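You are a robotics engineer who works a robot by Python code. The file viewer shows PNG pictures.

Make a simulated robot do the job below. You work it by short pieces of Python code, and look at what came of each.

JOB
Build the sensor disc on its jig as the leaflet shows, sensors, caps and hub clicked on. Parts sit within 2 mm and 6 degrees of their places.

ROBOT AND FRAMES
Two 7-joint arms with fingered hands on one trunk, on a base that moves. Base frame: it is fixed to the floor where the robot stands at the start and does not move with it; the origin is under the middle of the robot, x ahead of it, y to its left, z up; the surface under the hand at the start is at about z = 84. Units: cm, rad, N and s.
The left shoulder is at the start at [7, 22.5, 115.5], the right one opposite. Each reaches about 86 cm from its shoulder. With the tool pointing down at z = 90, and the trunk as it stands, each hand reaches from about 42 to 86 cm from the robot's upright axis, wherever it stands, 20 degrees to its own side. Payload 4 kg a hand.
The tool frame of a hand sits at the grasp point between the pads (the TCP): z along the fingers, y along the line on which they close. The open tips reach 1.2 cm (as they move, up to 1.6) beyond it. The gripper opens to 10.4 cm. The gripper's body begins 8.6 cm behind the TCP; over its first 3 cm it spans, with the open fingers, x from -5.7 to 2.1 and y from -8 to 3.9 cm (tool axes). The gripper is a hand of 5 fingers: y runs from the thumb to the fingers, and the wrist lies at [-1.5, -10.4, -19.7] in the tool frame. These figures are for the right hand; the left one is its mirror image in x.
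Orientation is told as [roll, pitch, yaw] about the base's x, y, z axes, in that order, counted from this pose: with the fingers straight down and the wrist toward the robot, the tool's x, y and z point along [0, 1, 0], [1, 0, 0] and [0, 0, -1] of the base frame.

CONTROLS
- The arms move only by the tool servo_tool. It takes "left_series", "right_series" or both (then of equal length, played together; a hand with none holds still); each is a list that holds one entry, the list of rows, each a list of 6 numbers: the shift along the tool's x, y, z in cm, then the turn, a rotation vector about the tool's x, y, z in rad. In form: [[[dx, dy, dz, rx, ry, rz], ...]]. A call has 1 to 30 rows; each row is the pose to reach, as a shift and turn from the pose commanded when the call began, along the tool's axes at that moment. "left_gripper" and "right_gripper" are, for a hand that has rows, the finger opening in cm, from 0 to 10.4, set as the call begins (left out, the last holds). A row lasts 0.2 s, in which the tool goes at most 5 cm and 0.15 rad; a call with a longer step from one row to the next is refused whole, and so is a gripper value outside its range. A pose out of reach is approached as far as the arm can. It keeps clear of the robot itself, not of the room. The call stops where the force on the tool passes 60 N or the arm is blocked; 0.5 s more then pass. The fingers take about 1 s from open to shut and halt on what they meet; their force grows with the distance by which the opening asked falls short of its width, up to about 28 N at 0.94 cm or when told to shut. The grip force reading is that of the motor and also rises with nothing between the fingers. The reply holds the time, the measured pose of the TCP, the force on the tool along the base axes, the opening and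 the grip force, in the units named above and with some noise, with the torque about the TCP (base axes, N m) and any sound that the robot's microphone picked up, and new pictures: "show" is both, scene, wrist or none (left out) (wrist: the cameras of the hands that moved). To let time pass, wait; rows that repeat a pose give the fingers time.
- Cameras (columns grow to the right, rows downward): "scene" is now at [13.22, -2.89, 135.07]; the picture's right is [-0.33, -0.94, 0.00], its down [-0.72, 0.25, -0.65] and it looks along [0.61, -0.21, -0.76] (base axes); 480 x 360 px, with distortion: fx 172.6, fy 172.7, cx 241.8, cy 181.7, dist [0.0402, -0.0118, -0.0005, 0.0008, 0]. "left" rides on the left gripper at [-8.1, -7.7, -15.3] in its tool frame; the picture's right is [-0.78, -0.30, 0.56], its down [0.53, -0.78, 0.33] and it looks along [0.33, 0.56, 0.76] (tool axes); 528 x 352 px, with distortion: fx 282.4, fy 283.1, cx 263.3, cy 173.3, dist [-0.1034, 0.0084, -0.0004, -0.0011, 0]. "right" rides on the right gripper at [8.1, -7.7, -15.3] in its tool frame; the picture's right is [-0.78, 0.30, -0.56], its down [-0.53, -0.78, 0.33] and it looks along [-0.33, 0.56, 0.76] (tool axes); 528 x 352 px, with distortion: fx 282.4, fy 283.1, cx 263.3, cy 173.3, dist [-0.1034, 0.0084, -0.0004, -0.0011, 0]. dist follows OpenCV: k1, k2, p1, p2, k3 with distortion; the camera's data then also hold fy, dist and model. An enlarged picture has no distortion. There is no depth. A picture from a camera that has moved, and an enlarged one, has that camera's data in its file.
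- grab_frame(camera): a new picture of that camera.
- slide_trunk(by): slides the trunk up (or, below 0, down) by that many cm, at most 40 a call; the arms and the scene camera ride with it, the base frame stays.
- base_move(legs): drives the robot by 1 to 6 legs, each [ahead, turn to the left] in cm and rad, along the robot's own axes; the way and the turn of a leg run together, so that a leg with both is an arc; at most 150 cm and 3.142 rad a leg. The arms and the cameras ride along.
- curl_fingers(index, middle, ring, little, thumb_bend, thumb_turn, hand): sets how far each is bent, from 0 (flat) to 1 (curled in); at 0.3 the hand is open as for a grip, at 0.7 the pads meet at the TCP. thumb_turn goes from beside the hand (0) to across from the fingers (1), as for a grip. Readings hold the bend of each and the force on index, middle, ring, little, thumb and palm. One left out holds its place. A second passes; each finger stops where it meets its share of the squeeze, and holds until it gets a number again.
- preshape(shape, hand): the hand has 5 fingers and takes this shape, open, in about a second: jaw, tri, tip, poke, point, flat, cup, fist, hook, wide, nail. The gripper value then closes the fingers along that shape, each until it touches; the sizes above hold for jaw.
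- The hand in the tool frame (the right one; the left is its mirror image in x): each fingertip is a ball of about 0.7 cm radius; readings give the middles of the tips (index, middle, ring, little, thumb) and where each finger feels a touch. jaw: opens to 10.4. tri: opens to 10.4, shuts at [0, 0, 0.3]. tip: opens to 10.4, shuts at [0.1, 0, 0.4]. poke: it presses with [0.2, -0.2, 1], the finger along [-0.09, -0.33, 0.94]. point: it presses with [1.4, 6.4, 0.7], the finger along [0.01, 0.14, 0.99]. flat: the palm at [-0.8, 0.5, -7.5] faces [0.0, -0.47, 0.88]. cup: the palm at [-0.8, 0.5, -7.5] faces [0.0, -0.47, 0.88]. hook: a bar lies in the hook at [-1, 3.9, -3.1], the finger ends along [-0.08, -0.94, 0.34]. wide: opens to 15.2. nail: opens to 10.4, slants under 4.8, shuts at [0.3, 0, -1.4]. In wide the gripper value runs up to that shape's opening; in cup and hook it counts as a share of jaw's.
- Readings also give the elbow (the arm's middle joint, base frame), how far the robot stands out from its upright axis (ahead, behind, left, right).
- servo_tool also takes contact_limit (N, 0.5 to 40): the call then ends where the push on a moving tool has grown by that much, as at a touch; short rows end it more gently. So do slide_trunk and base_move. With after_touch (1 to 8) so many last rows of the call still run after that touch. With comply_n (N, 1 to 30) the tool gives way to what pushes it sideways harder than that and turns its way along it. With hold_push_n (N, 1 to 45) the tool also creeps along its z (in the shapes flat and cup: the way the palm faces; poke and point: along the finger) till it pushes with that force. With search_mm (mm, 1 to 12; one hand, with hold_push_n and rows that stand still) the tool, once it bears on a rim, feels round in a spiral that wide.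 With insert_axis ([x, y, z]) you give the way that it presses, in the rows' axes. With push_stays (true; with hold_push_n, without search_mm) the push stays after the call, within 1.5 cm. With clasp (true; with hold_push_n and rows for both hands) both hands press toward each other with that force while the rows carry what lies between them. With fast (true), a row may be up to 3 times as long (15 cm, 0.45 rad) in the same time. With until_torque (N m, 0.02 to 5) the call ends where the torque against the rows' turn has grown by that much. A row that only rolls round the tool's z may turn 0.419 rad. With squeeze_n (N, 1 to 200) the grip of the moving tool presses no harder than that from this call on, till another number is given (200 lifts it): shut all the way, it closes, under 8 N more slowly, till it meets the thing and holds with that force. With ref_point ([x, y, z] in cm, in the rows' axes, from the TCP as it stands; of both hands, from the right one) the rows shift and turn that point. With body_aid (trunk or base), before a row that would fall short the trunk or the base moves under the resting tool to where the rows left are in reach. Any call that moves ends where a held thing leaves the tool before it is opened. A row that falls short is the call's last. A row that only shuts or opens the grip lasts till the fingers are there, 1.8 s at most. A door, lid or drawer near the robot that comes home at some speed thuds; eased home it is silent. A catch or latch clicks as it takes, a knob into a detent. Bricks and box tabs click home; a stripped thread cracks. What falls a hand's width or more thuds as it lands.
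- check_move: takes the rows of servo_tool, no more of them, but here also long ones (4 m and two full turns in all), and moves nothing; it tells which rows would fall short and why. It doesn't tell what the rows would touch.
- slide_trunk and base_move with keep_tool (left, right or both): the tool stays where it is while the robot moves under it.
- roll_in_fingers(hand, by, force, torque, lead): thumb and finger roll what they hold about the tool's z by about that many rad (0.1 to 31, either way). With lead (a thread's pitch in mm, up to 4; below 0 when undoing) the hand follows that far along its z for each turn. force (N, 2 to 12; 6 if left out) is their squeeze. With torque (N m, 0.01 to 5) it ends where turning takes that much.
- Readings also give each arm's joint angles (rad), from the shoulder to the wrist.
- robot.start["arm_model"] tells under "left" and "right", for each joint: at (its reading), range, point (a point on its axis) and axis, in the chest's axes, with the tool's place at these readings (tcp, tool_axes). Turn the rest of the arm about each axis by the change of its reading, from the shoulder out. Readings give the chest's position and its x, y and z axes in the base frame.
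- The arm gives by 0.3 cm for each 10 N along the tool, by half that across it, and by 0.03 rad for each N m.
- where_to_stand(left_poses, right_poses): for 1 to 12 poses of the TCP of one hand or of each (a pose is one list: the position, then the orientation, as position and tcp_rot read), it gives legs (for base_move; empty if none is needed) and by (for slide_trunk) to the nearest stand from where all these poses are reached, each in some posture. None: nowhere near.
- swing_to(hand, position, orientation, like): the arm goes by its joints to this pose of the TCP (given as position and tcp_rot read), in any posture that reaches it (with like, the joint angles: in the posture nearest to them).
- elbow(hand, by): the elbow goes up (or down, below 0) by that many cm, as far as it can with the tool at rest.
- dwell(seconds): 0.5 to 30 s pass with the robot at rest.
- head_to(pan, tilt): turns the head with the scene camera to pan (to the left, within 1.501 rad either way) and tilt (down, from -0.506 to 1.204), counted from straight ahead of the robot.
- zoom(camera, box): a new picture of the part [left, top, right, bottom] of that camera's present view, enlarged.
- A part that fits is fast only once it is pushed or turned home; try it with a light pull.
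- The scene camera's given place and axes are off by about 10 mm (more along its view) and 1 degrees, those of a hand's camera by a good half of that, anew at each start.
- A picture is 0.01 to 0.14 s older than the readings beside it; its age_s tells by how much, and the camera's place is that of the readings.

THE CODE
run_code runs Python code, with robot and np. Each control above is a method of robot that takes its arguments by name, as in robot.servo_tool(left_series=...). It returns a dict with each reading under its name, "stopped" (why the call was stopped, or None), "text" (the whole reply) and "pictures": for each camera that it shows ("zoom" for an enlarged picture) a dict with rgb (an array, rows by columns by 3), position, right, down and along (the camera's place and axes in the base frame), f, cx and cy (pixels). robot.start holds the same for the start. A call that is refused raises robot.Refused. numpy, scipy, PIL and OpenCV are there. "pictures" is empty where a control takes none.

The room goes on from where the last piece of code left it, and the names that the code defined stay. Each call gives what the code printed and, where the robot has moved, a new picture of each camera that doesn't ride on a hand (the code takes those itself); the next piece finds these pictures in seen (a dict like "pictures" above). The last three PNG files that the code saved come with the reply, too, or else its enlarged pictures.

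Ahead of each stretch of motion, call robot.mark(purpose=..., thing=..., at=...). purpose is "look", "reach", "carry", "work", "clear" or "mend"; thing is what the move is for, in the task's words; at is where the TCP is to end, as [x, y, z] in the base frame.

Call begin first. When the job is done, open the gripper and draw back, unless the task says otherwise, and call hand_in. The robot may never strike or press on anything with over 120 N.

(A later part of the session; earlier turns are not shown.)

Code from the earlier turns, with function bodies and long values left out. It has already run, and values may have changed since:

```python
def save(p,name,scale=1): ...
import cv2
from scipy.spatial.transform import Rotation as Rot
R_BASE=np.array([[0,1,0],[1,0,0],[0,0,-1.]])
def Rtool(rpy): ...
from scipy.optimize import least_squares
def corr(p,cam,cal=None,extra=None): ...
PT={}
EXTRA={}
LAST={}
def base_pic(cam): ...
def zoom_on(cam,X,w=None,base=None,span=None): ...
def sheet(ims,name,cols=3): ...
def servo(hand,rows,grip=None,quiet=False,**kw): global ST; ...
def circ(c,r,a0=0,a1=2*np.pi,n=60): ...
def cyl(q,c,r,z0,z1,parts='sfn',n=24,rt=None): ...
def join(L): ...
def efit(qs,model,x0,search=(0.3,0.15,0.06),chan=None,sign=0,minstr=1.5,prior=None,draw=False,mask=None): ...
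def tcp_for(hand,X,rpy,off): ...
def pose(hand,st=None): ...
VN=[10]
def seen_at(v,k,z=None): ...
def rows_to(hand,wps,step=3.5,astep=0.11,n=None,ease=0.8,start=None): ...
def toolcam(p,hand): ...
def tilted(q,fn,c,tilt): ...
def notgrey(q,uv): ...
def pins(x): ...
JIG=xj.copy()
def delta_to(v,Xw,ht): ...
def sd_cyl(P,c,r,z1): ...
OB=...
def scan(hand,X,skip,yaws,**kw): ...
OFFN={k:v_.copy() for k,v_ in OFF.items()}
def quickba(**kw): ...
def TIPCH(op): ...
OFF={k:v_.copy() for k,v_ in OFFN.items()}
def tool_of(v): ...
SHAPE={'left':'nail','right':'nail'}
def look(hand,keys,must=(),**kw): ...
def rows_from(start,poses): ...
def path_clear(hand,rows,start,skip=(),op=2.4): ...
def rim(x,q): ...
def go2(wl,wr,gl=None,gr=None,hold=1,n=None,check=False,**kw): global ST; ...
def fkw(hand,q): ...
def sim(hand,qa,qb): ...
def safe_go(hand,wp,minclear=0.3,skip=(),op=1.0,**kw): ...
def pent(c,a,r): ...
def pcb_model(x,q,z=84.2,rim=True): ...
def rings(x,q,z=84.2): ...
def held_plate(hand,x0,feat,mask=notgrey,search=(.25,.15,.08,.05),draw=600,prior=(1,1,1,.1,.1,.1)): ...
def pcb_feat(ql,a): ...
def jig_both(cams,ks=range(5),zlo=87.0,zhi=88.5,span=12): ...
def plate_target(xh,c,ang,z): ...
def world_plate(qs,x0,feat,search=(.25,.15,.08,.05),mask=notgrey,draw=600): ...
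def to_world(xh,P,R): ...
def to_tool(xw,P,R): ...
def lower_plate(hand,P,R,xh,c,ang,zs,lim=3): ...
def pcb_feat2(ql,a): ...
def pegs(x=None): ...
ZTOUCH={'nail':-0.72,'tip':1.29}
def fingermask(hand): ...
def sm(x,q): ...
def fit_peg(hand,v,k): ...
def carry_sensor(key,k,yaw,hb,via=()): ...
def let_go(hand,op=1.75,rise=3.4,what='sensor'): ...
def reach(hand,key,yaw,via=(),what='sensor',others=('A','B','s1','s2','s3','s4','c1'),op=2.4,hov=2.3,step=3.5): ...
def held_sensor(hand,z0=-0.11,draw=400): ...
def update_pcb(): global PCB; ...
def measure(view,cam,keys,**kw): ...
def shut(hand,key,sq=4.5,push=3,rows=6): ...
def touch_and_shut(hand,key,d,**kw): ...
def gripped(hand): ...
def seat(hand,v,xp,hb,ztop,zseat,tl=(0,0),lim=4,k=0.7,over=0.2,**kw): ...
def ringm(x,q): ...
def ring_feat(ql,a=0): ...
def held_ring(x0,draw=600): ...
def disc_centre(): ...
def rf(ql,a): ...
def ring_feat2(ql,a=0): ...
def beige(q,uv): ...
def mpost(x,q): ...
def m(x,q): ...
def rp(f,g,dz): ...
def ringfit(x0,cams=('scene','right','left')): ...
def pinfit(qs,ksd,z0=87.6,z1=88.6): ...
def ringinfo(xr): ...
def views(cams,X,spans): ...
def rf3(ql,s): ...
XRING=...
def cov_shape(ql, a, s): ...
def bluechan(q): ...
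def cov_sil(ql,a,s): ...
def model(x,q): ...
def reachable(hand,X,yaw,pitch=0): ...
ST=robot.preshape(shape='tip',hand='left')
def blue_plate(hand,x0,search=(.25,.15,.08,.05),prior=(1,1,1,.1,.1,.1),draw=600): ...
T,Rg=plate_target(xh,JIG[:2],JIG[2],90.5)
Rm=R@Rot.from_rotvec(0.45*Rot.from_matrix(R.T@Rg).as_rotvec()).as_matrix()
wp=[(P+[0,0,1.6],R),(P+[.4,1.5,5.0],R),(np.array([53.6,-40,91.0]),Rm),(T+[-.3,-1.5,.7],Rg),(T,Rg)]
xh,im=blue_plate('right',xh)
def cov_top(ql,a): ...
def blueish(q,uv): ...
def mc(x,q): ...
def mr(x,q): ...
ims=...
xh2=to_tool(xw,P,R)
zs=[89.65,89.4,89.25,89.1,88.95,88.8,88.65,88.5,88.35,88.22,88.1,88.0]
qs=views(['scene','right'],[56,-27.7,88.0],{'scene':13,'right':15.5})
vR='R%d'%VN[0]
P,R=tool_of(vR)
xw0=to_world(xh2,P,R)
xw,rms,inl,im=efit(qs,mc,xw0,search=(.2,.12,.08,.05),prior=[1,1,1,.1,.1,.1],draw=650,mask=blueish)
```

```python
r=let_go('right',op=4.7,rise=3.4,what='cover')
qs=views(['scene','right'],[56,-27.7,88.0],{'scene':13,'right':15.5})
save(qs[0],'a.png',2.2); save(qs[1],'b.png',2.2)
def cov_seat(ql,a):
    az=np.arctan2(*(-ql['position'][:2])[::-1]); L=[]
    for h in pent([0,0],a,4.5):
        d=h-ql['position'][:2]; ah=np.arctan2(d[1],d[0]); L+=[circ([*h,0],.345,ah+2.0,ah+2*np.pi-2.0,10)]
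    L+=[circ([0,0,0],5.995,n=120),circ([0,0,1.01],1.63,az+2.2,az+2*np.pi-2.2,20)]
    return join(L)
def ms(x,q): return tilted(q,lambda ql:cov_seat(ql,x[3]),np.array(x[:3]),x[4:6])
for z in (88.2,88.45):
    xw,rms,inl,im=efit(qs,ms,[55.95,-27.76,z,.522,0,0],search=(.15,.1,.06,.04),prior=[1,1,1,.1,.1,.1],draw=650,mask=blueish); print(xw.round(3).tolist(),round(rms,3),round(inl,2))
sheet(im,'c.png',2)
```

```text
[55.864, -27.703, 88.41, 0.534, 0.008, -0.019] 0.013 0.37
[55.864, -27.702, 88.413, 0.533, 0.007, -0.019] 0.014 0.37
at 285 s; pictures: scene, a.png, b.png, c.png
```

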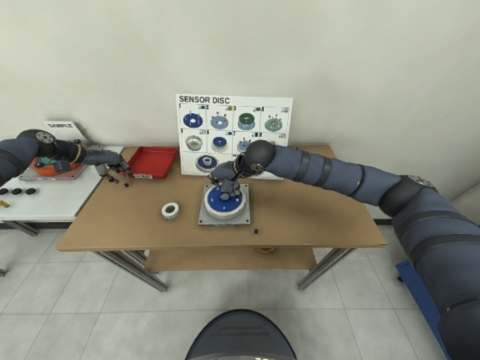

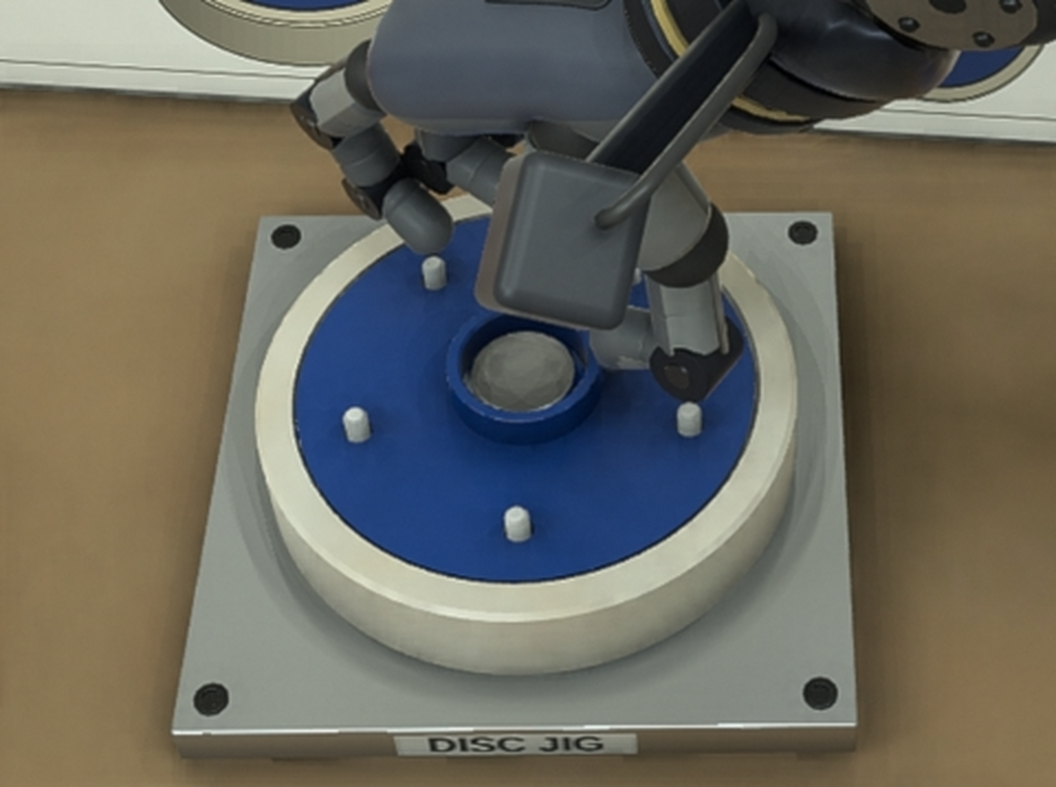

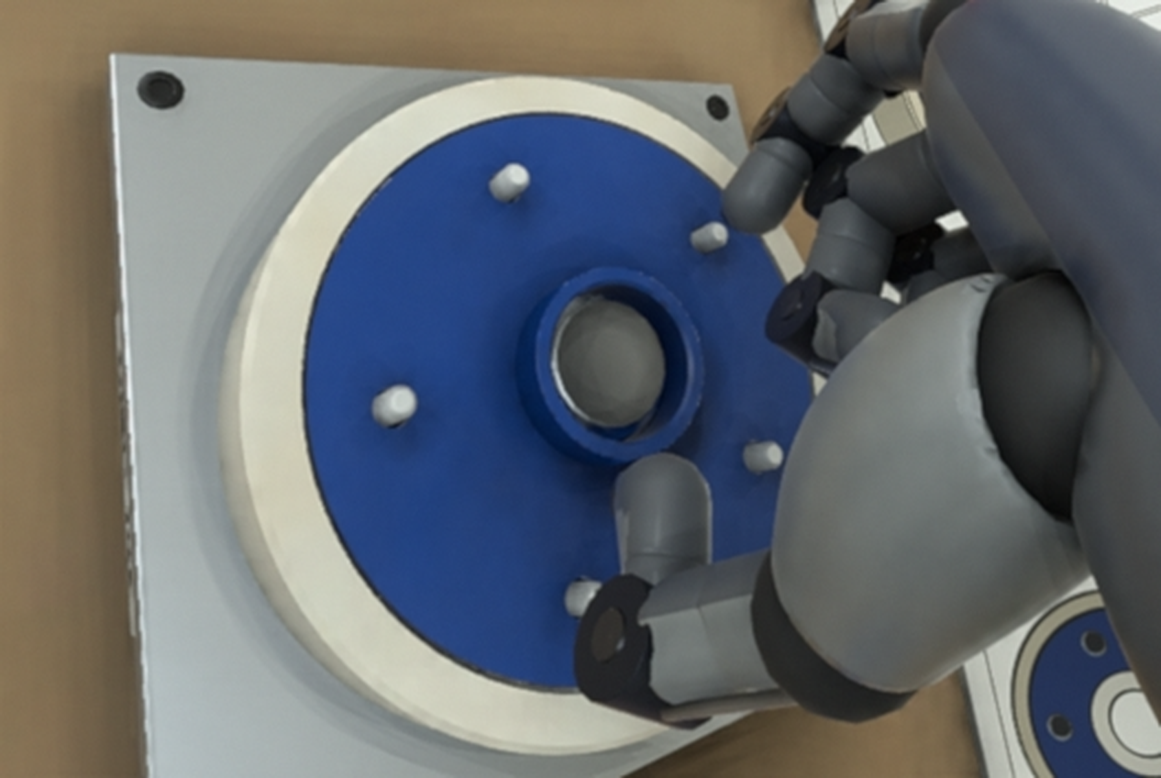

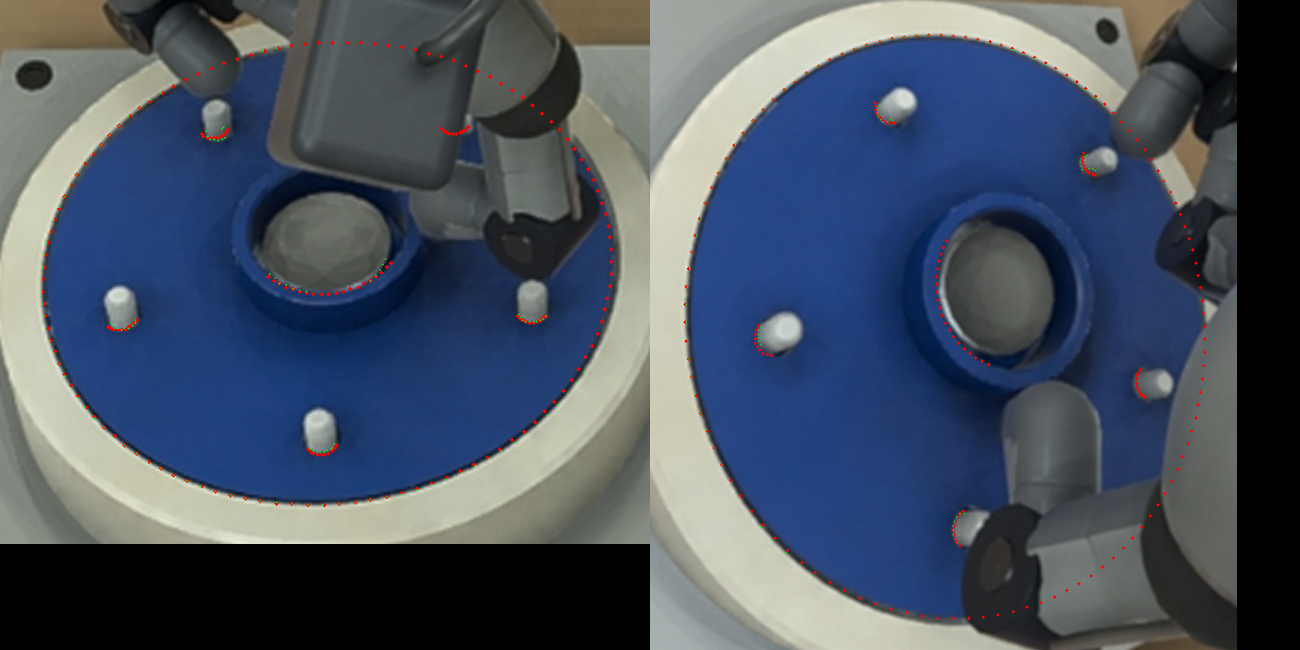

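```python
def whitechan(q):
    q=dict(q); q['raw']=q['rgb']; q['rgb']=np.repeat(q['rgb'][...,:1],3,2); return q
def pin_out(q,c,zb,zt=88.94):
    # outline of a pin stub: foot arc, sides, far arc of the chamfer's foot and top
    return join([cyl(q,c,.3,zb,zt-.17,'sn',n=14),cyl(q,c,.2,zb,zt,'f',n=10)])
ims=[]
for k in (0,3,4):
    qq=[whitechan(corr(zoom_on(q['cam'],[*pins(JIG)[k],88.6]),q['cam'],extra=EXTRA['S%d'%(VN[0]-1) if q['cam']=='scene' else 'R%d'%VN[0]])) for q in qs]
    x,rms,inl,im=efit(qq,lambda x,q:pin_out(q,x[:2],x[2],x[3]),[*pins(JIG)[k],88.25,88.94],search=(.2,.12,.08,.05),prior=[1,1,1,1],draw=300); ims+=im
    print(k,x.round(3).tolist(),'d',(x[:2]-pins(JIG)[k]).round(3),round(rms,3),round(inl,2))
sheet(ims,'a.png',4)
```

```text
0 [59.9, -25.493, 88.157, 88.946] d [0.06 0.02] 0.012 0.92
3 [51.5, -27.266, 88.163, 88.99] d [0.06 0.02] 0.011 0.91
4 [55.051, -23.325, 88.146, 88.968] d [0.05 0.02] 0.011 0.89
at 285 s; pictures: a.png
```

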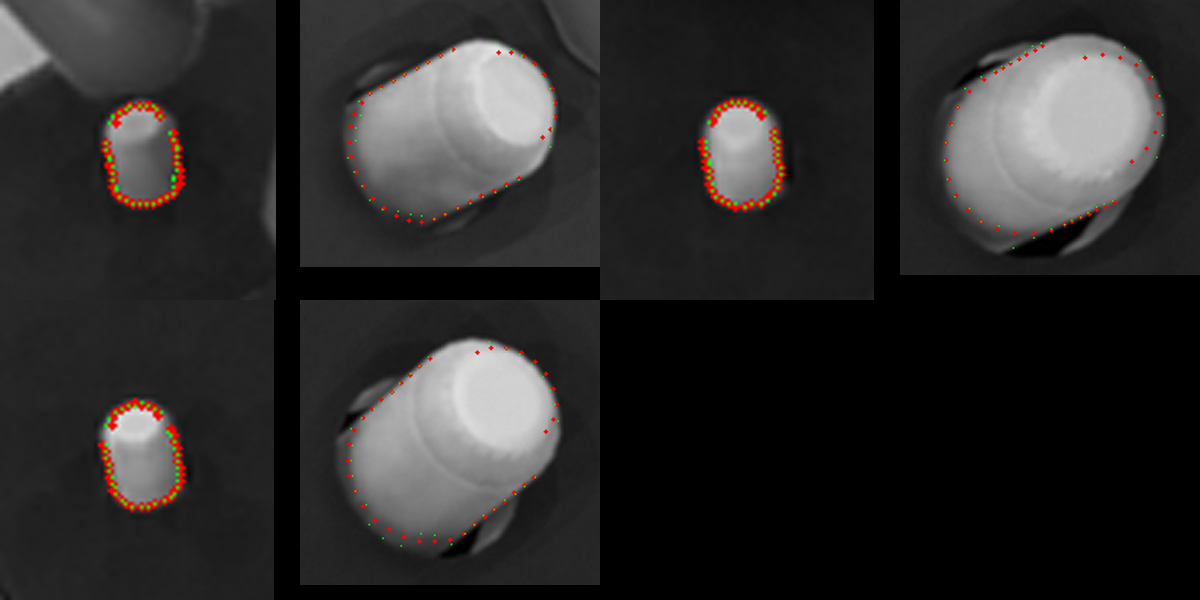

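```python
JIG[0],JIG[1]=55.985,-27.74
OB['collar']=lambda P:sd_cyl(P,JIG[:2],2.05,89.25)
scan('right',[*PT['c2'][:2],84.75],['c2'],np.arange(-.8,.11,.1))
for y in (-.3,-.45): print(reachable('right',[*PT['c2'][:2],84.75],y))
scan('right',[*pins(JIG)[2],89.0],['P3','ring'],np.arange(-.8,.11,.1))
yaw=-0.35; h=tcp_for('right',[*PT['c2'][:2],84.75+2.3],[0,0,yaw],OFF['right'])
via=[([51.5,-31.5,92.0],[0,0,.35]),([45.5,-35.5,90.5],[0,0,-.2])]
rows=rows_to('right',via+[(h,[0,0,yaw])]); path_clear('right',rows,pose('right')); print(robot.check_move(right_series=[rows.round(5).tolist()])['text'])
```

```text
-0.8:2.3 plate  -0.7:2.1 plate  -0.6:1.9 plate  -0.5:1.7 plate  -0.4:1.5 plate  -0.3:1.3 plate  -0.2:1.1 plate  -0.1:0.7 plate  -0.0:0.3 plate  0.1:-0.0 plate
ok
ok
-0.8:0.7 P4  -0.7:1.1 P4  -0.6:1.5 P4  -0.5:1.9 P4  -0.4:2.0 P2  -0.3:1.6 P2  -0.2:1.3 P2  -0.1:1.0 P2  -0.0:0.7 P2  0.1:0.5 P2
1:2.6collar 2:2.8collar 3:3.0collar 4:3.2collar 5:3.4collar 6:3.5collar 7:3.7collar 8:3.8P3 9:4.0P3 10:3.9ring 11:4.2ring 12:4.5ring 13:3.9plate 14:2.6plate 15:1.7c2
every row is in reach
right fingertips at the last pose, as now bent (base frame): [[46.9, -38.0, 87.1], [43.4, -37.8, 90.4], [42.5, -39.2, 91.2], [42.0, -40.1, 91.9], [41.2, -35.9, 87.2]]
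at 285 s; pictures: scene
```

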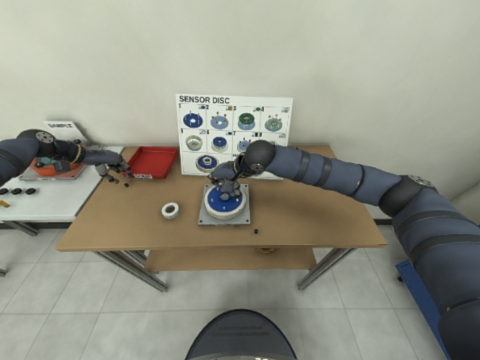

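```python
d=reach('right','c2',-0.35,via=[([50.5,-32.0,92.0],[0,0,.25])],what='cap',others=('C','D','B'),op=2.4)
assert np.abs(d[:2]).max()<0.6
r=touch_and_shut('right','c2',d,sq=5,push=3)
def held_cap(hand,z0=None,draw=500):
    z0=z0 if z0 is not None else 1.0-ZTOUCH[SHAPE[hand]]
    P,R=pose(hand); p=zoom_on(hand,P+R@(R_BASE@[OFF[hand][1],OFF[hand][0],z0-.5]),span=3.6); q=toolcam(p,hand)
    def model(x,q): return tilted(q,lambda ql:cyl(ql,[0,0],x[5],-1.0,0,'sfn',n=30),np.array(x[:3]),x[3:5])
    best=None
    for dx in (-.12,0,.12):
        for dy in (-.12,0,.12):
            x=efit(q,model,[OFF[hand][1]+dx,OFF[hand][0]+dy,z0,0,0,.635],search=(.15,.1),prior=[1,1,.001,.001,.001,.001],mask=fingermask(hand),chan=(1,.5,0))[0]
            o=efit(q,model,x,search=(.07,.05,.04),prior=[1,1,.003,.1,.1,.01],mask=fingermask(hand),chan=(1,.5,0),draw=draw)
            if best is None or o[2]>best[2]: best=o
    x,rms,inl,im=best; print('held cap',x.round(3).tolist(),'rms %.3f inl %.2f'%(rms,inl))
    b=x[:3]+Rot.from_rotvec([x[3],x[4],0]).apply([0,0,-1.0]); return R_BASE@b,x[3:5],im
base_pic('right'); hb,tl,im=held_cap('right'); sheet(im,'a.png',1); print(hb,gripped('right'))
```

```text
18 rows; least clearance (1.69, 'c2', 18)
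t 288.7 right [44.13, -37.05, 85.62] [-0.005, 0.0, -0.347] F [-0.4, -0.7, -0.1] T [0.01, 0.02, 0.04] open 2.38 grip 0.1 ff [0.0, 0.0, 0.0, 0.0, 0.0, 0.0] stopped None
    right joints allow a turn about the tool's z of: [0.873, -1.571]
c2 [ 0.13 -0.13  2.37] seen off by [ 0.02 -0.05  0.  ]
TCP [ 43.94 -36.91  83.47] off-centre [-0.04 -0.02] touch [[0.62, 1.5, -0.57], None, None, None, None] True
t 293.4 right [43.89, -36.86, 83.43] [-0.005, 0.0, -0.347] F [0.4, -1.3, 3.8] T [0.0, 0.0, 0.0] open 0.82 grip 5.3 ff [7.2, 0.0, 0.2, 0.1, 5.3, 0.1] stopped None
    left_mean force: [0.21, -0.22, -0.54] | right_mean force: [-0.13, -0.49, 3.42] | right_touch: [[0.39, 0.71, -0.99], -, -, -, [0.23, -0.82, -1.4]] | right joints allow a turn about the tool's z of: [0.873, -1.571]
held cap [-0.153, 0.229, 1.72, -0.007, 0.029, 0.654] rms 0.002 inl 0.42
[ 0.22 -0.18 -0.72] True
at 293 s; pictures: scene, c.png, a.png
```

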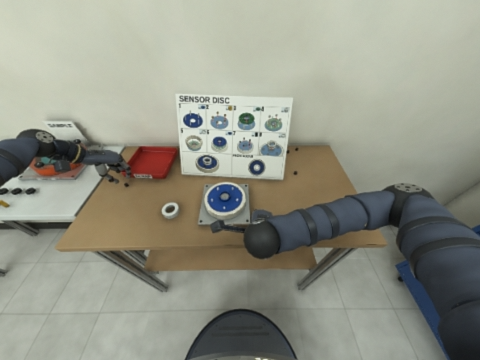

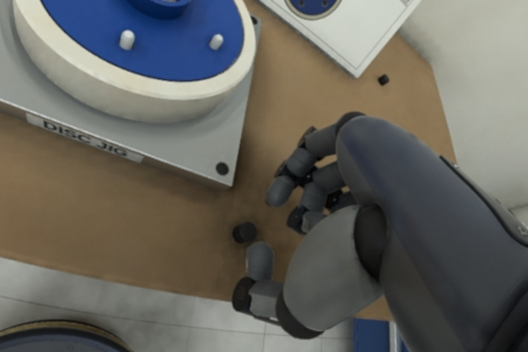

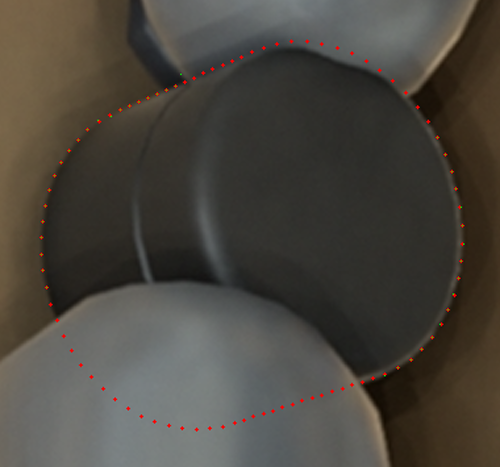

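```python
ZCOV=88.22
def carry_cap(hand,k,yaw,hb,via=(),zh=90.1,step=3.0,lift=((0,0,1.2),)):
    P,R=pose(hand); Rg=Rtool([0,0,yaw]); X=np.array([*pins(JIG)[k],zh]); T=X-Rg@hb
    robot.mark(purpose='carry',thing='cap',at=list((T-[0,0,zh-ZCOV]).round(1)))
    last=np.array(via[-1][0]) if via else P; dirn=(T-last)*[1,1,0]; dirn/=np.linalg.norm(dirn)
    wp=[(P+l,R) for l in lift]+list(via)+[(T-dirn*2+[0,0,1.3],Rg),(T,Rg)]
    return safe_go(hand,wp,op=1.3,step=step,hold=1)
def aim_cap(hand,k):
    base_pic(hand); hb,tl,im=held_cap(hand)
    v,_=look(hand,['A','B','C','D'],quiet=True); quickba()
    q=corr(zoom_on(hand,[*pins(JIG)[k],88.7],span=3.6),hand,extra=EXTRA.get(v))
    x,rms,inl,im2=efit(q,lambda x,q:pin_out(q,x[:2],88.16,88.96),pins(JIG)[k],search=(.25,.15,.08,.05),prior=[.3,.3],chan=(1,0,0),draw=500)
    print('pin',x.round(3),'d',(x-pins(JIG)[k]).round(3),'rms %.3f inl %.2f'%(rms,inl))
    P,R=tool_of(v); print('cap bottom',(P+R@hb).round(2),gripped(hand))
    sheet(im+im2,'a.png',2); save(LAST[hand],'b.png',1.5); return v,x,hb,tl
OB.pop('c2',None)
P,R=pose('right')
r=carry_cap('right',2,-0.35,hb,via=[(P+[1.2,.6,5.5],R)])
v,xp,hb,tl=aim_cap('right',2)
```

```text
8 rows; least clearance (1.43, 'plate', 1)
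t 295.5 right [54.32, -32.08, 89.35] [0.003, 0.006, -0.355] F [0.0, 0.0, -0.3] T [-0.02, -0.01, -0.01] open 0.76 grip 5.3 ff [4.1, 0.0, 0.1, 0.0, 4.1, 0.0] stopped None
    right_touch: [[0.26, 0.43, -1.22], -, -, -, [0.18, -0.76, -1.47]] | right joints allow a turn about the tool's z of: [1.396, -4.363]
held cap [-0.156, 0.233, 1.72, 0.034, 0.045, 0.64] rms 0.004 inl 0.43
pin [ 54.12 -31.9 ] d [-0.02 -0.04] rms 0.007 inl 0.53
cap bottom [ 54.14 -31.81  90.05] True
at 295 s; pictures: scene, a.png, b.png
```

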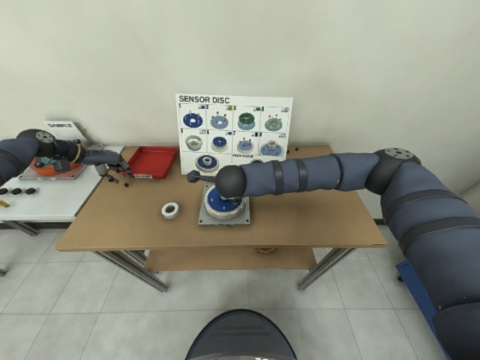

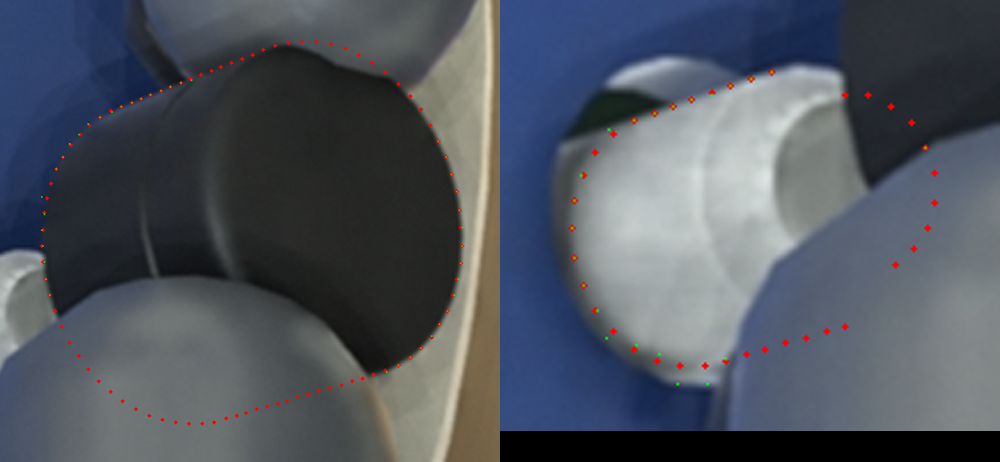

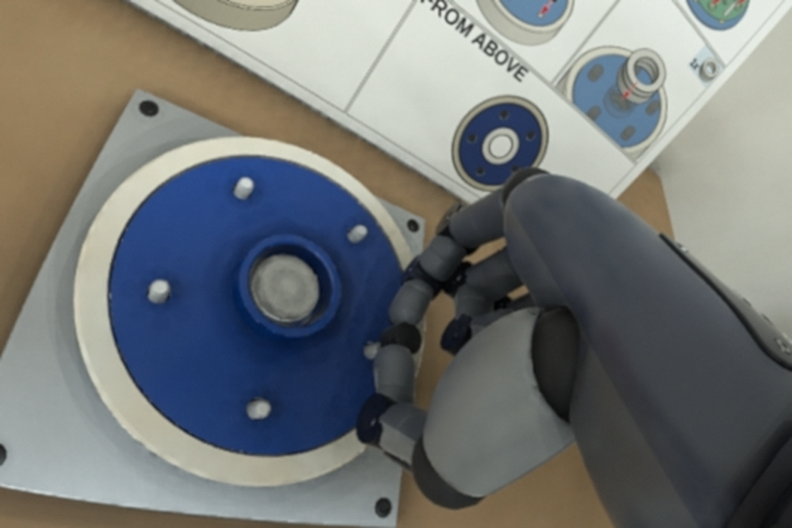

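```python
def pent_fit(hand,v,ks):
    out=[]
    for k in ks:
        q=corr(zoom_on(hand,[*pins(JIG)[k],88.7],span=3.6),hand,extra=EXTRA.get(v))
        x,rms,inl,_=efit(q,lambda x,q:pin_out(q,x[:2],88.16,88.96),pins(JIG)[k],search=(.25,.15,.08,.05),prior=[.3,.3],chan=(1,0,0)); print(k,(x-pins(JIG)[k]).round(3),round(inl,2))
        if inl>0.6: out.append((k,x))
    s=least_squares(lambda y:np.concatenate([pins([*y,JIG[3]])[k]-x for k,x in out]+[(y-JIG[:3])*[.01,.01,.05]]),JIG[:3]); print('jig',s.x.round(3),'res',np.abs(s.fun).max().round(3)); return pins([*s.x,JIG[3]])
pp=pent_fit('right',v,[0,1,3,4]); print(pp[2],xp)
xt=(pp[2]+xp)/2; hb2=(hb+np.array([0.22,-0.18,-0.72]))/2
r=seat('right',v,xt,hb2,88.96,ZCOV,tl=(0.015,0.035),lim=4,over=0.2)
print([l for l in r['text'].split('\n') if 'heard' in l or 'sound' in l])
base_pic('right'); hb3,tl3,im=held_cap('right'); sheet(im,'a.png',1); save(LAST['right'],'b.png',1.5)
```

```text
0 [-0.   -0.02] 0.92
1 [-0.01 -0.04] 0.95
3 [-0.03 -0.02] 0.74
4 [0.   0.01] 0.63
jig [ 55.97 -27.76   0.52] res 0.02
[ 54.13 -31.87] [ 54.12 -31.9 ]
t 298.1 right [54.17, -32.12, 87.77] [-0.003, -0.022, -0.354] F [-0.6, 0.3, 2.5] T [0.0, 0.0, 0.02] open 0.77 grip 5.2 ff [4.5, 0.1, 0.0, 0.0, 4.5, 0.0] stopped stopped in row 11 (right hand): the force on the tool changed by as much as was asked; the commanded pose now lies on the row's line, as far along as the tool got
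    right_touch: [[0.26, 0.49, -1.19], -, -, -, [0.35, -0.73, -1.5]] | right joints allow a turn about the tool's z of: [1.396, -4.363] | stopped in row 11 (right hand): the force on the tool changed by as much as was asked; the commanded pose now lies on the row's line, as far along as the tool got
bottom at [ 54.31 -31.94  88.44] over the seat by 0.22 (reading 0.27)
[]
held cap [-0.186, 0.206, 1.72, -0.004, 0.014, 0.653] rms 0.005 inl 0.42
at 298 s; pictures: scene, a.png, b.png
```

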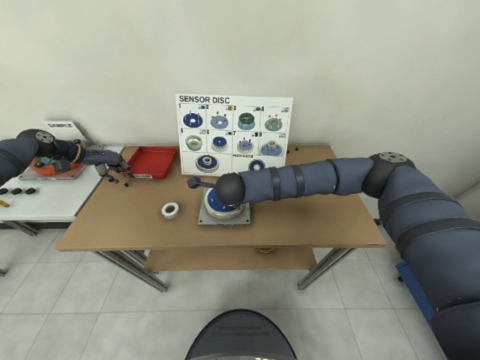

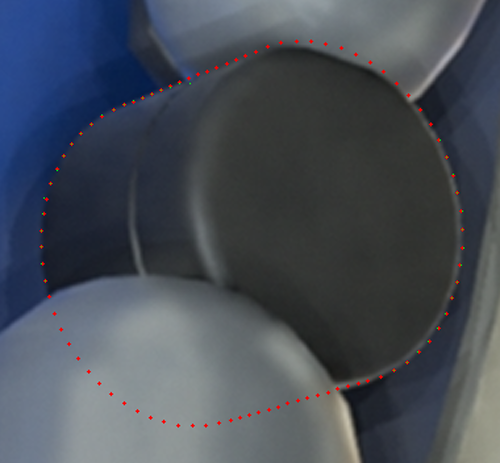

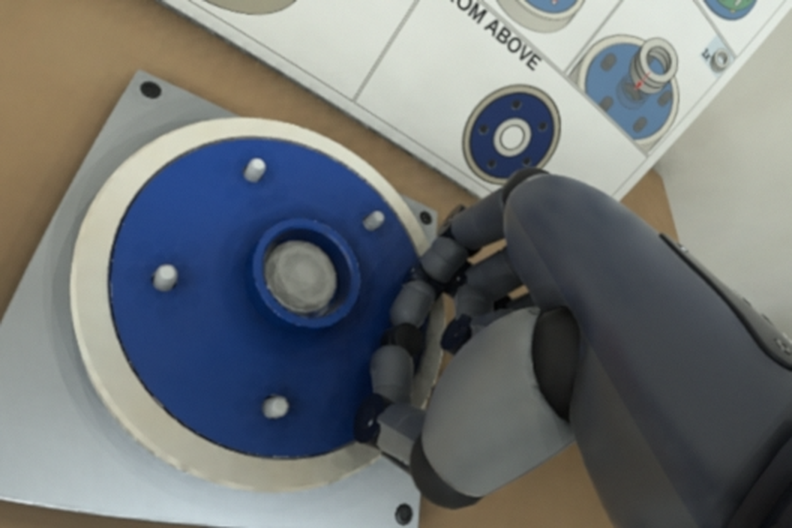

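```python
def heard(r): return [l for l in r['text'].split('\n') if 'heard' in l or 'sound' in l]
P,R=pose('right'); robot.mark(purpose='work',thing='cap',at=list((P-[0,0,.2]).round(1)))
Rg=Rtool([0,0.005,-0.354]); X=P+R@hb3
poses=[(X-[0,0,dz]-Rg@hb3,Rg) for dz in (0.02,.1,.18,.26,.34,.42)]
r=servo('right',rows_from((P,R),poses),contact_limit=7); print(heard(r))
base_pic('right'); hb4,tl4,im=held_cap('right'); sheet(im,'a.png',1); save(LAST['right'],'b.png',1.5)
```

```text
t 299.5 right [54.35, -32.12, 87.59] [-0.007, 0.002, -0.351] F [-0.1, 0.9, 6.0] T [0.02, 0.02, 0.0] open 0.86 grip 5.5 ff [5.4, 0.1, 0.0, 0.0, 7.7, 0.0] stopped None
    right_touch: [[0.24, 0.49, -1.19], -, -, -, [0.02, -0.92, -1.25]] | right joints allow a turn about the tool's z of: [1.396, -4.363]
[]
held cap [-0.076, 0.049, 1.72, 0.046, 0.134, 0.676] rms 0.009 inl 0.41
at 300 s; pictures: scene, a.png, b.png
```

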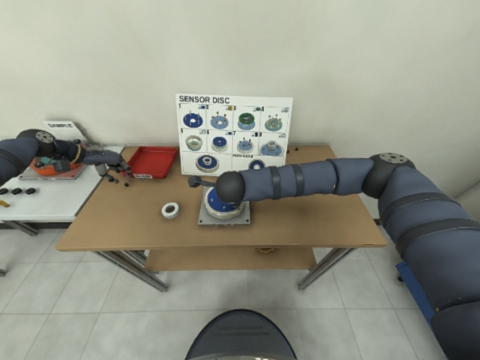

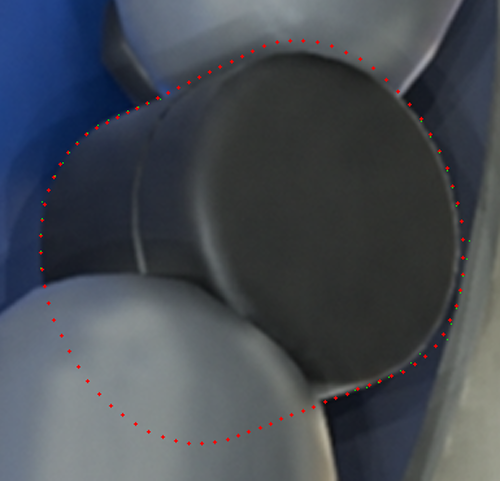

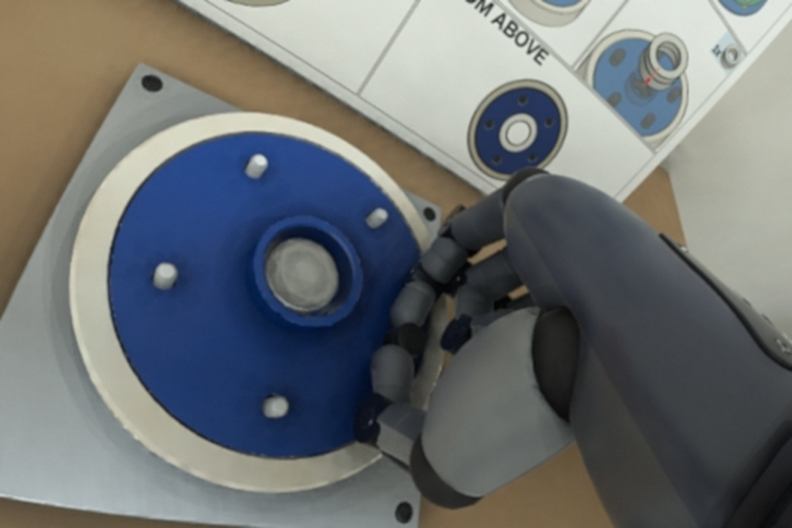

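```python
def cap_world(hand,k,v=None,c=None,mask=None,draw=500,cams=None):
    if v is None: v,_=look(hand,['A','B','C','D'],quiet=True); quickba()
    c=pins(JIG)[k] if c is None else c
    q=corr(zoom_on(hand,[*c,88.9],span=3.6),hand,extra=EXTRA.get(v))
    def model(x,q): return tilted(q,lambda ql:cyl(ql,[0,0],.653,-.45,.55,'sfn',n=30),np.array(x[:3]),x[3:5])
    best=None
    for z in (88.67,88.82,88.97,89.12):
        x=efit(q,model,[*c,z,0,0],search=(.15,.1),prior=[.02,.02,1,.01,.01],mask=mask,chan=(1,.5,.3))[0]
        o=efit(q,model,x,search=(.07,.05,.04),prior=[.02,.02,1,.2,.2],mask=mask,chan=(1,.5,.3),draw=draw)
        if best is None or o[2]>best[2]: best=o
    x,rms,inl,im=best; print('cap on P%d'%(k+1),'d',(x[:2]-c).round(3),'bottom z %.3f'%(x[2]-.45),'tilt',x[3:5].round(3),'rms %.3f inl %.2f'%(rms,inl)); return x,im
v,_=look('right',['A','B','C','D'],quiet=True); quickba(); pp=pent_fit('right',v,[0,1,3,4])
x,im=cap_world('right',2,v=v,c=pp[2]); sheet(im,'a.png',1)
print(tool_of(v)[0]); print(ST['text'])
base_pic('scene'); save(zoom_on('scene',[*pins(JIG)[2],88.7]),'b.png',2)
```

```text
0 [ 0.01 -0.04] 0.95
1 [ 0.03 -0.05] 0.82
3 [-0.   -0.08] 0.76
4 [ 0.02 -0.04] 0.68
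jig [ 56.   -27.8    0.53] res 0.016
cap on P3 d [-0.06  0.  ] bottom z 88.476 tilt [-0.01  0.02] rms 0.009 inl 0.61
[ 54.27 -32.17  87.59]
time: 299.5
left_position: [69.5, 9.56, 88.54]
left_tcp_rot: [-0.003, -0.001, -0.949]
left_force: [-0.4, 0.6, 0.0]
left_wrist_torque: [0.0, -0.02, -0.02]
left_opening: 2.49
left_grasp_force: 0.0
left_shape: tip
left_bend: [0.61, 0.93, 0.95, 0.96, 0.61, 1.0]
left_finger forces: [0.1, 0.0, 0.1, 0.0, 0.1, 0.0]
left_fingertips: [[-0.02, 1.78, 0.32], [0.88, -0.39, -4.71], [2.48, -0.74, -5.52], [3.69, -0.81, -6.11], [0.05, -1.98, 0.27]]
left_joint angles: [1.346, 1.094, -1.489, 1.117, 2.075, -1.016, -1.014]
left_elbow: [34.1, 20.81, 112.61]
right_position: [54.35, -32.12, 87.59]
right_tcp_rot: [-0.007, 0.002, -0.351]
right_force: [-0.1, 0.9, 6.0]
right_wrist_torque: [0.02, 0.02, 0.0]
right_opening: 0.86
right_grasp_force: 5.5
right_shape: nail
right_bend: [0.75, 1.0, 1.0, 1.0, 0.5, 1.0]
right_finger forces: [5.4, 0.1, 0.0, 0.0, 7.7, 0.0]
right_fingertips: [[0.45, 0.9, -1.48], [-0.8, -0.29, -5.77], [-2.53, -0.47, -6.37], [-3.67, -0.61, -6.97], [0.38, -1.43, -1.51]]
right_touch: [[0.24, 0.49, -1.19], -, -, -, [0.02, -0.92, -1.25]]
right_joint angles: [1.389, 0.274, -1.674, 1.878, 0.744, -1.677, 1.861]
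right_elbow: [40.26, -60.73, 110.53]
right joints allow a turn about the tool's z of: [1.396, -4.363]
trunk travel left (down, up): [-66.1, 27.9]
robot x, y, heading: [5.42, -27.16, -0.11]
stands out: [66.2, 27.0, 58.0, 35.2]
chest position: [5.07, -27.01, 116.59]
chest axes: [[0.994, -0.109, 0.0004], [0.109, 0.994, -0.0003], [-0.0003, 0.0003, 1.0]]
head pan, tilt: [-0.002, 0.852]
at 300 s; pictures: a.png, b.png
```

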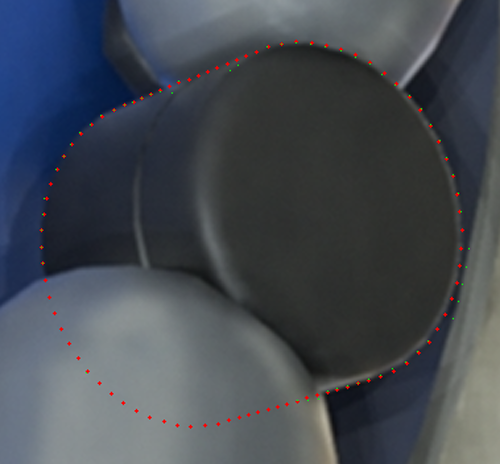

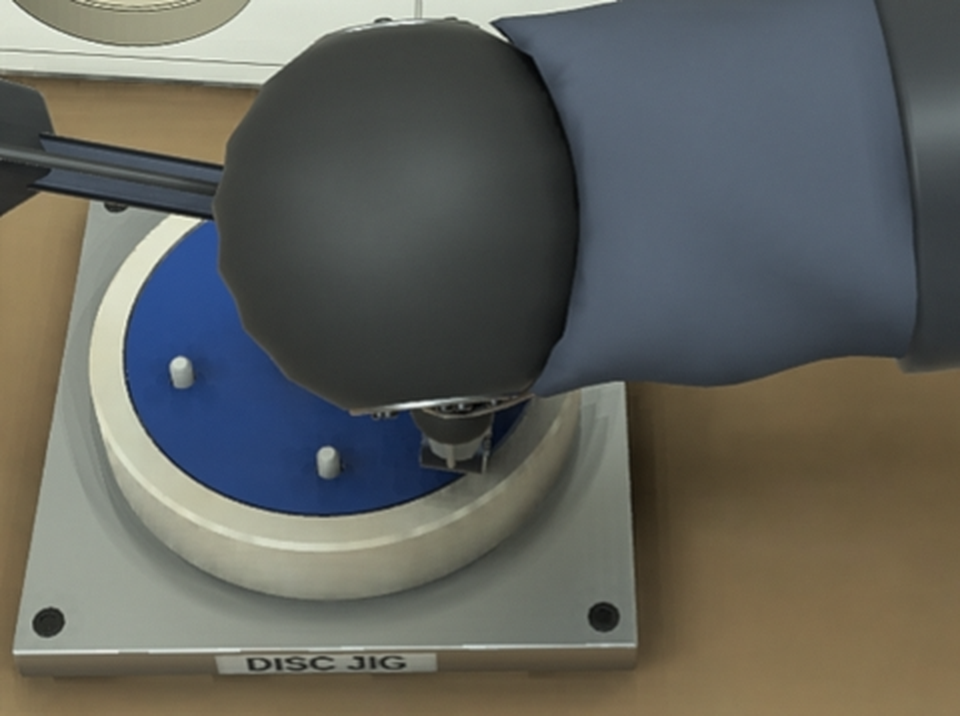

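```python
P,R=tool_of(v); robot.mark(purpose='work',thing='cap',at=list(np.round([*pp[2],88.6],1)))
def press_top(hand,P,R,c,ztop,lim=14,op=2.0,depth=0.9):
    zt=ZTOUCH[SHAPE[hand]]+0.1; off=np.array([OFF[hand][0],OFF[hand][1],zt])
    at=lambda z:(np.array([c[0],c[1],z])-R@off,R)
    T=at(ztop+.35)[0]; up=[(P+[0,0,.08],R),(P+[0,0,.12],R),(P*.6+T*.4,R),(P*.2+T*.8,R),(T,R)]
    servo(hand,rows_from((P,R),up),grip=op,quiet=True)
    servo(hand,[[0]*6]*2,grip=0,squeeze_n=9,quiet=True); print('shut to',ST[hand+'_opening'],ST[hand+'_fingertips'][0],ST[hand+'_fingertips'][4])
    r=servo(hand,[[0,0,z,0,0,0] for z in np.arange(.2,.35+depth+.01,.125)],contact_limit=lim); print(heard(r)); return r
r=press_top('right',P,R,pp[2],89.48)
base_pic('right'); save(zoom_on('right',[*pp[2],89.0],span=6),'a.png',2); print(r['right_fingertips'])
```

```text
shut to 0.01 [0.36, 0.36, -1.39] [0.17, -0.71, -1.46]
t 306.6 right [54.34, -32.09, 88.62] [-0.001, 0.001, -0.356] F [1.2, 0.8, 1.6] T [0.0, -0.02, -0.02] open 0.01 grip 8.6 ff [0.1, 0.0, 0.0, 0.0, 0.0, 0.0] stopped stopped in row 9 (right hand): the force on the tool changed by as much as was asked; the commanded pose now lies on the row's line, as far along as the tool got
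    right joints allow a turn about the tool's z of: [1.396, -4.363] | heard: snap | stopped in row 9 (right hand): the force on the tool changed by as much as was asked; the commanded pose now lies on the row's line, as far along as the tool got
['heard: snap']
[[0.36, 0.36, -1.39], [-0.74, -0.29, -5.91], [-2.52, -0.41, -6.49], [-3.69, -0.51, -7.05], [0.27, -0.75, -1.6]]
at 307 s; pictures: scene, a.png
```

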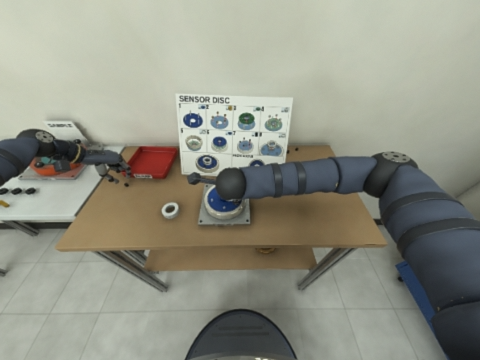

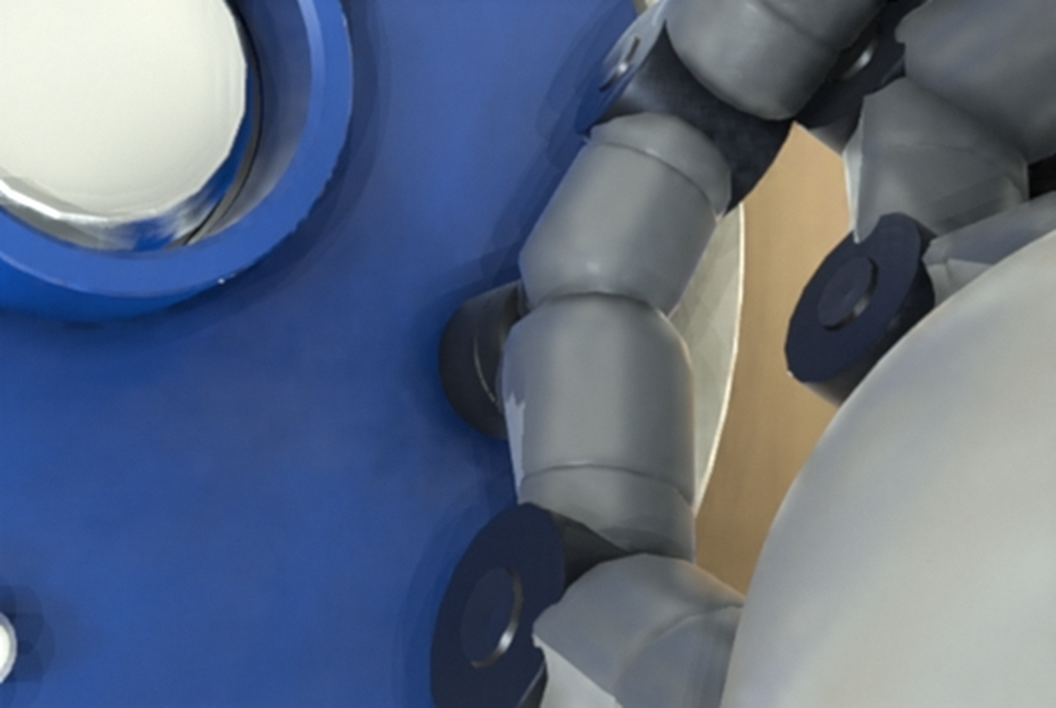

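```python
OB['P3']=lambda P:sd_cyl(P,pins(JIG)[2],.66,89.25)
v,ims=look('left',[],must=['c1']); 
zc=84+ZTOUCH['tip']-OFF['left'][2]
X=seen_at(v,'c1'); print(X,PT['c1'])
base_pic('scene'); VN[0]+=1; w='S%d'%VN[0]; measure(w,'scene',['A','D','c1','c3'],quiet=False); quickba(); print(PT['c1'],seen_at(v,'c1'))
d=delta_to(v,[*seen_at(v,'c1')[:2],zc],OFF['left']); print(d); save(LAST['left'],'a.png',1.5); sheet(ims,'b.png',1)
```

```text
L92 c1 [69.63 10.03  0.64] d [0.02 0.04] rms 0.009 inl 0.81
[69.63 10.03 85.02] [69.6   9.99 85.02]
S93 A [ 64.41 -21.02   0.44] d [ 0. -0.] rms 0.010 inl 1.00
S93 D [ 49.3  -19.27   0.44] d [-0.    0.01] rms 0.009 inl 1.00
S93 c1 [69.62 10.02  0.63] d [0.01 0.04] rms 0.006 inl 1.00
S93 c3 [ 67.56 -57.84   0.64] d [-0.27  0.09] rms 0.013 inl 0.07
[69.6  10.   85.02] [69.63 10.03 85.02]
[ 0.4  -0.19  3.25]
at 307 s; pictures: a.png, b.png
```

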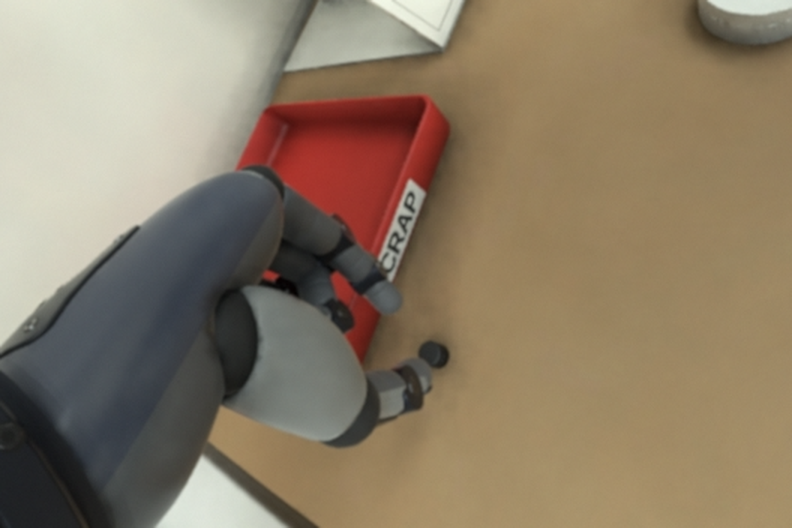

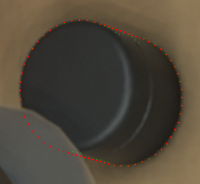

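```python
robot.mark(purpose='reach',thing='cap',at=[69.6,10.0,85.3])
r=touch_and_shut('left','c1',d,sq=6,push=1.5)
base_pic('left'); hb,tl,im=held_cap('left'); sheet(im,'a.png',1); print(hb,gripped('left'),r['left_fingertips'])
```

```text
TCP [69.76  9.91 85.27] off-centre [-0.07  0.01] touch [None, None, None, None, [-0.27, -2.24, 1.26]] True
t 311.3 left [69.71, 9.88, 85.15] [-0.003, -0.001, -0.949] F [0.6, -0.5, 0.7] T [0.0, 0.01, 0.02] open 0.84 grip 6.0 ff [5.4, 0.0, 0.0, 0.0, 5.2, 0.1] stopped None
    left_mean force: [-0.31, 0.32, 1.58] | left_touch: [[-0.03, 0.69, 0.5], -, -, -, [-0.04, -0.5, 0.44]] | right_mean force: [-0.15, -0.08, 0.88] | left joints allow a turn about the tool's z of: [0.698, -3.316]
held cap [0.072, 0.049, -0.29, -0.001, 0.034, 0.644] rms 0.004 inl 0.39
[0.05 0.04 1.29] True [[-0.11, 1.16, 0.37], [0.98, -0.3, -5.66], [2.49, -0.58, -6.51], [3.56, -0.77, -6.94], [-0.02, -1.08, 0.25]]
at 311 s; pictures: scene, a.png
```

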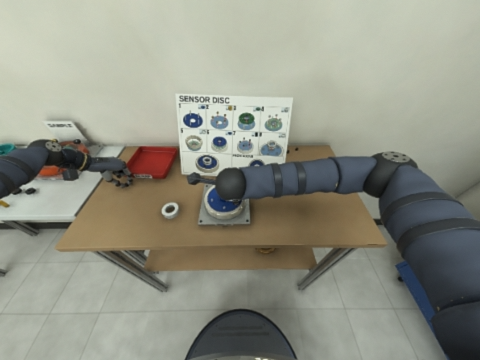

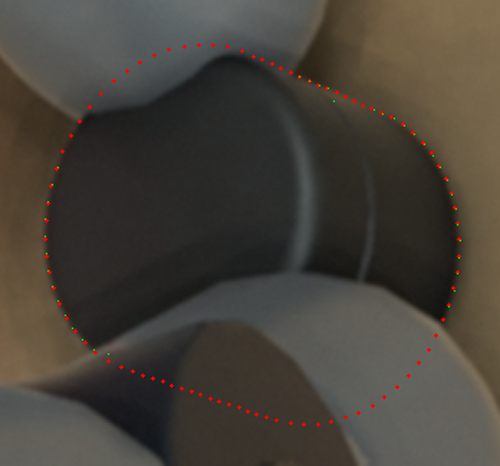

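```python
OB.pop('c1',None); hbL=hb.copy()
PL,RL=pose('left'); PR,RR=pose('right')
Rg=Rtool([0,0,-0.9]); T=np.array([*pins(JIG)[0],90.2])-Rg@hbL
wl=[(PL+[0,0,1.3],RL),(PL+[-1.5,-2,5.5],RL),(np.array([62.5,-12,94.0]),Rg),(T+[.2,2,1.3],Rg),(T,Rg)]
yr=0.2; hr=tcp_for('right',[*PT['c3'][:2],84.75+5.0],[0,0,yr],OFFN['right'])
wr=[(PR+[0,0,1.2],RR),(PR+[1,-4,3.2],[0,0,-.25]),(np.array([61,-52,91.5]),[0,0,.1]),(hr,[0,0,yr])]
go2(wl,wr,check=True,n=18)
```

```text
19 every row is in reach
left fingertips at the last pose, as now bent (base frame): [[60.7, -26.6, 90.9], [60.5, -24.8, 97.0], [61.6, -23.5, 97.8], [62.4, -22.8, 98.2], [59.3, -24.7, 91.0]]
right fingertips at the last pose, as now bent (base frame): [[68.2, -57.6, 89.5], [67.9, -58.9, 94.0], [68.1, -60.6, 94.6], [68.2, -61.8, 95.2], [67.3, -58.0, 89.7]]
1:1.4tray 2:1.8tray 3:2.8tray 4:4.2tray 5:5.0tray 6:5.8tray 7:6.4tray 8:6.9tray 9:8.1tray 10:8.0hub 11:7.7hub 12:7.2ring 13:5.2ring 14:4.1ring 15:3.4P1 16:2.7P1 17:2.1P1 18:1.9P1 19:1.9P1
1:1.3P3 2:1.9P3 3:2.6P3 4:3.7P3 5:4.7ring 6:5.6ring 7:7.2ring 8:7.9leaflet 9:6.7leaflet 10:5.4leaflet 11:4.0leaflet 12:2.6leaflet 13:1.2leaflet 14:0.9leaflet 15:1.5leaflet 16:2.0leaflet 17:2.3leaflet 18:2.5leaflet 19:2.5leaflet
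at 311 s; pictures: scene
```

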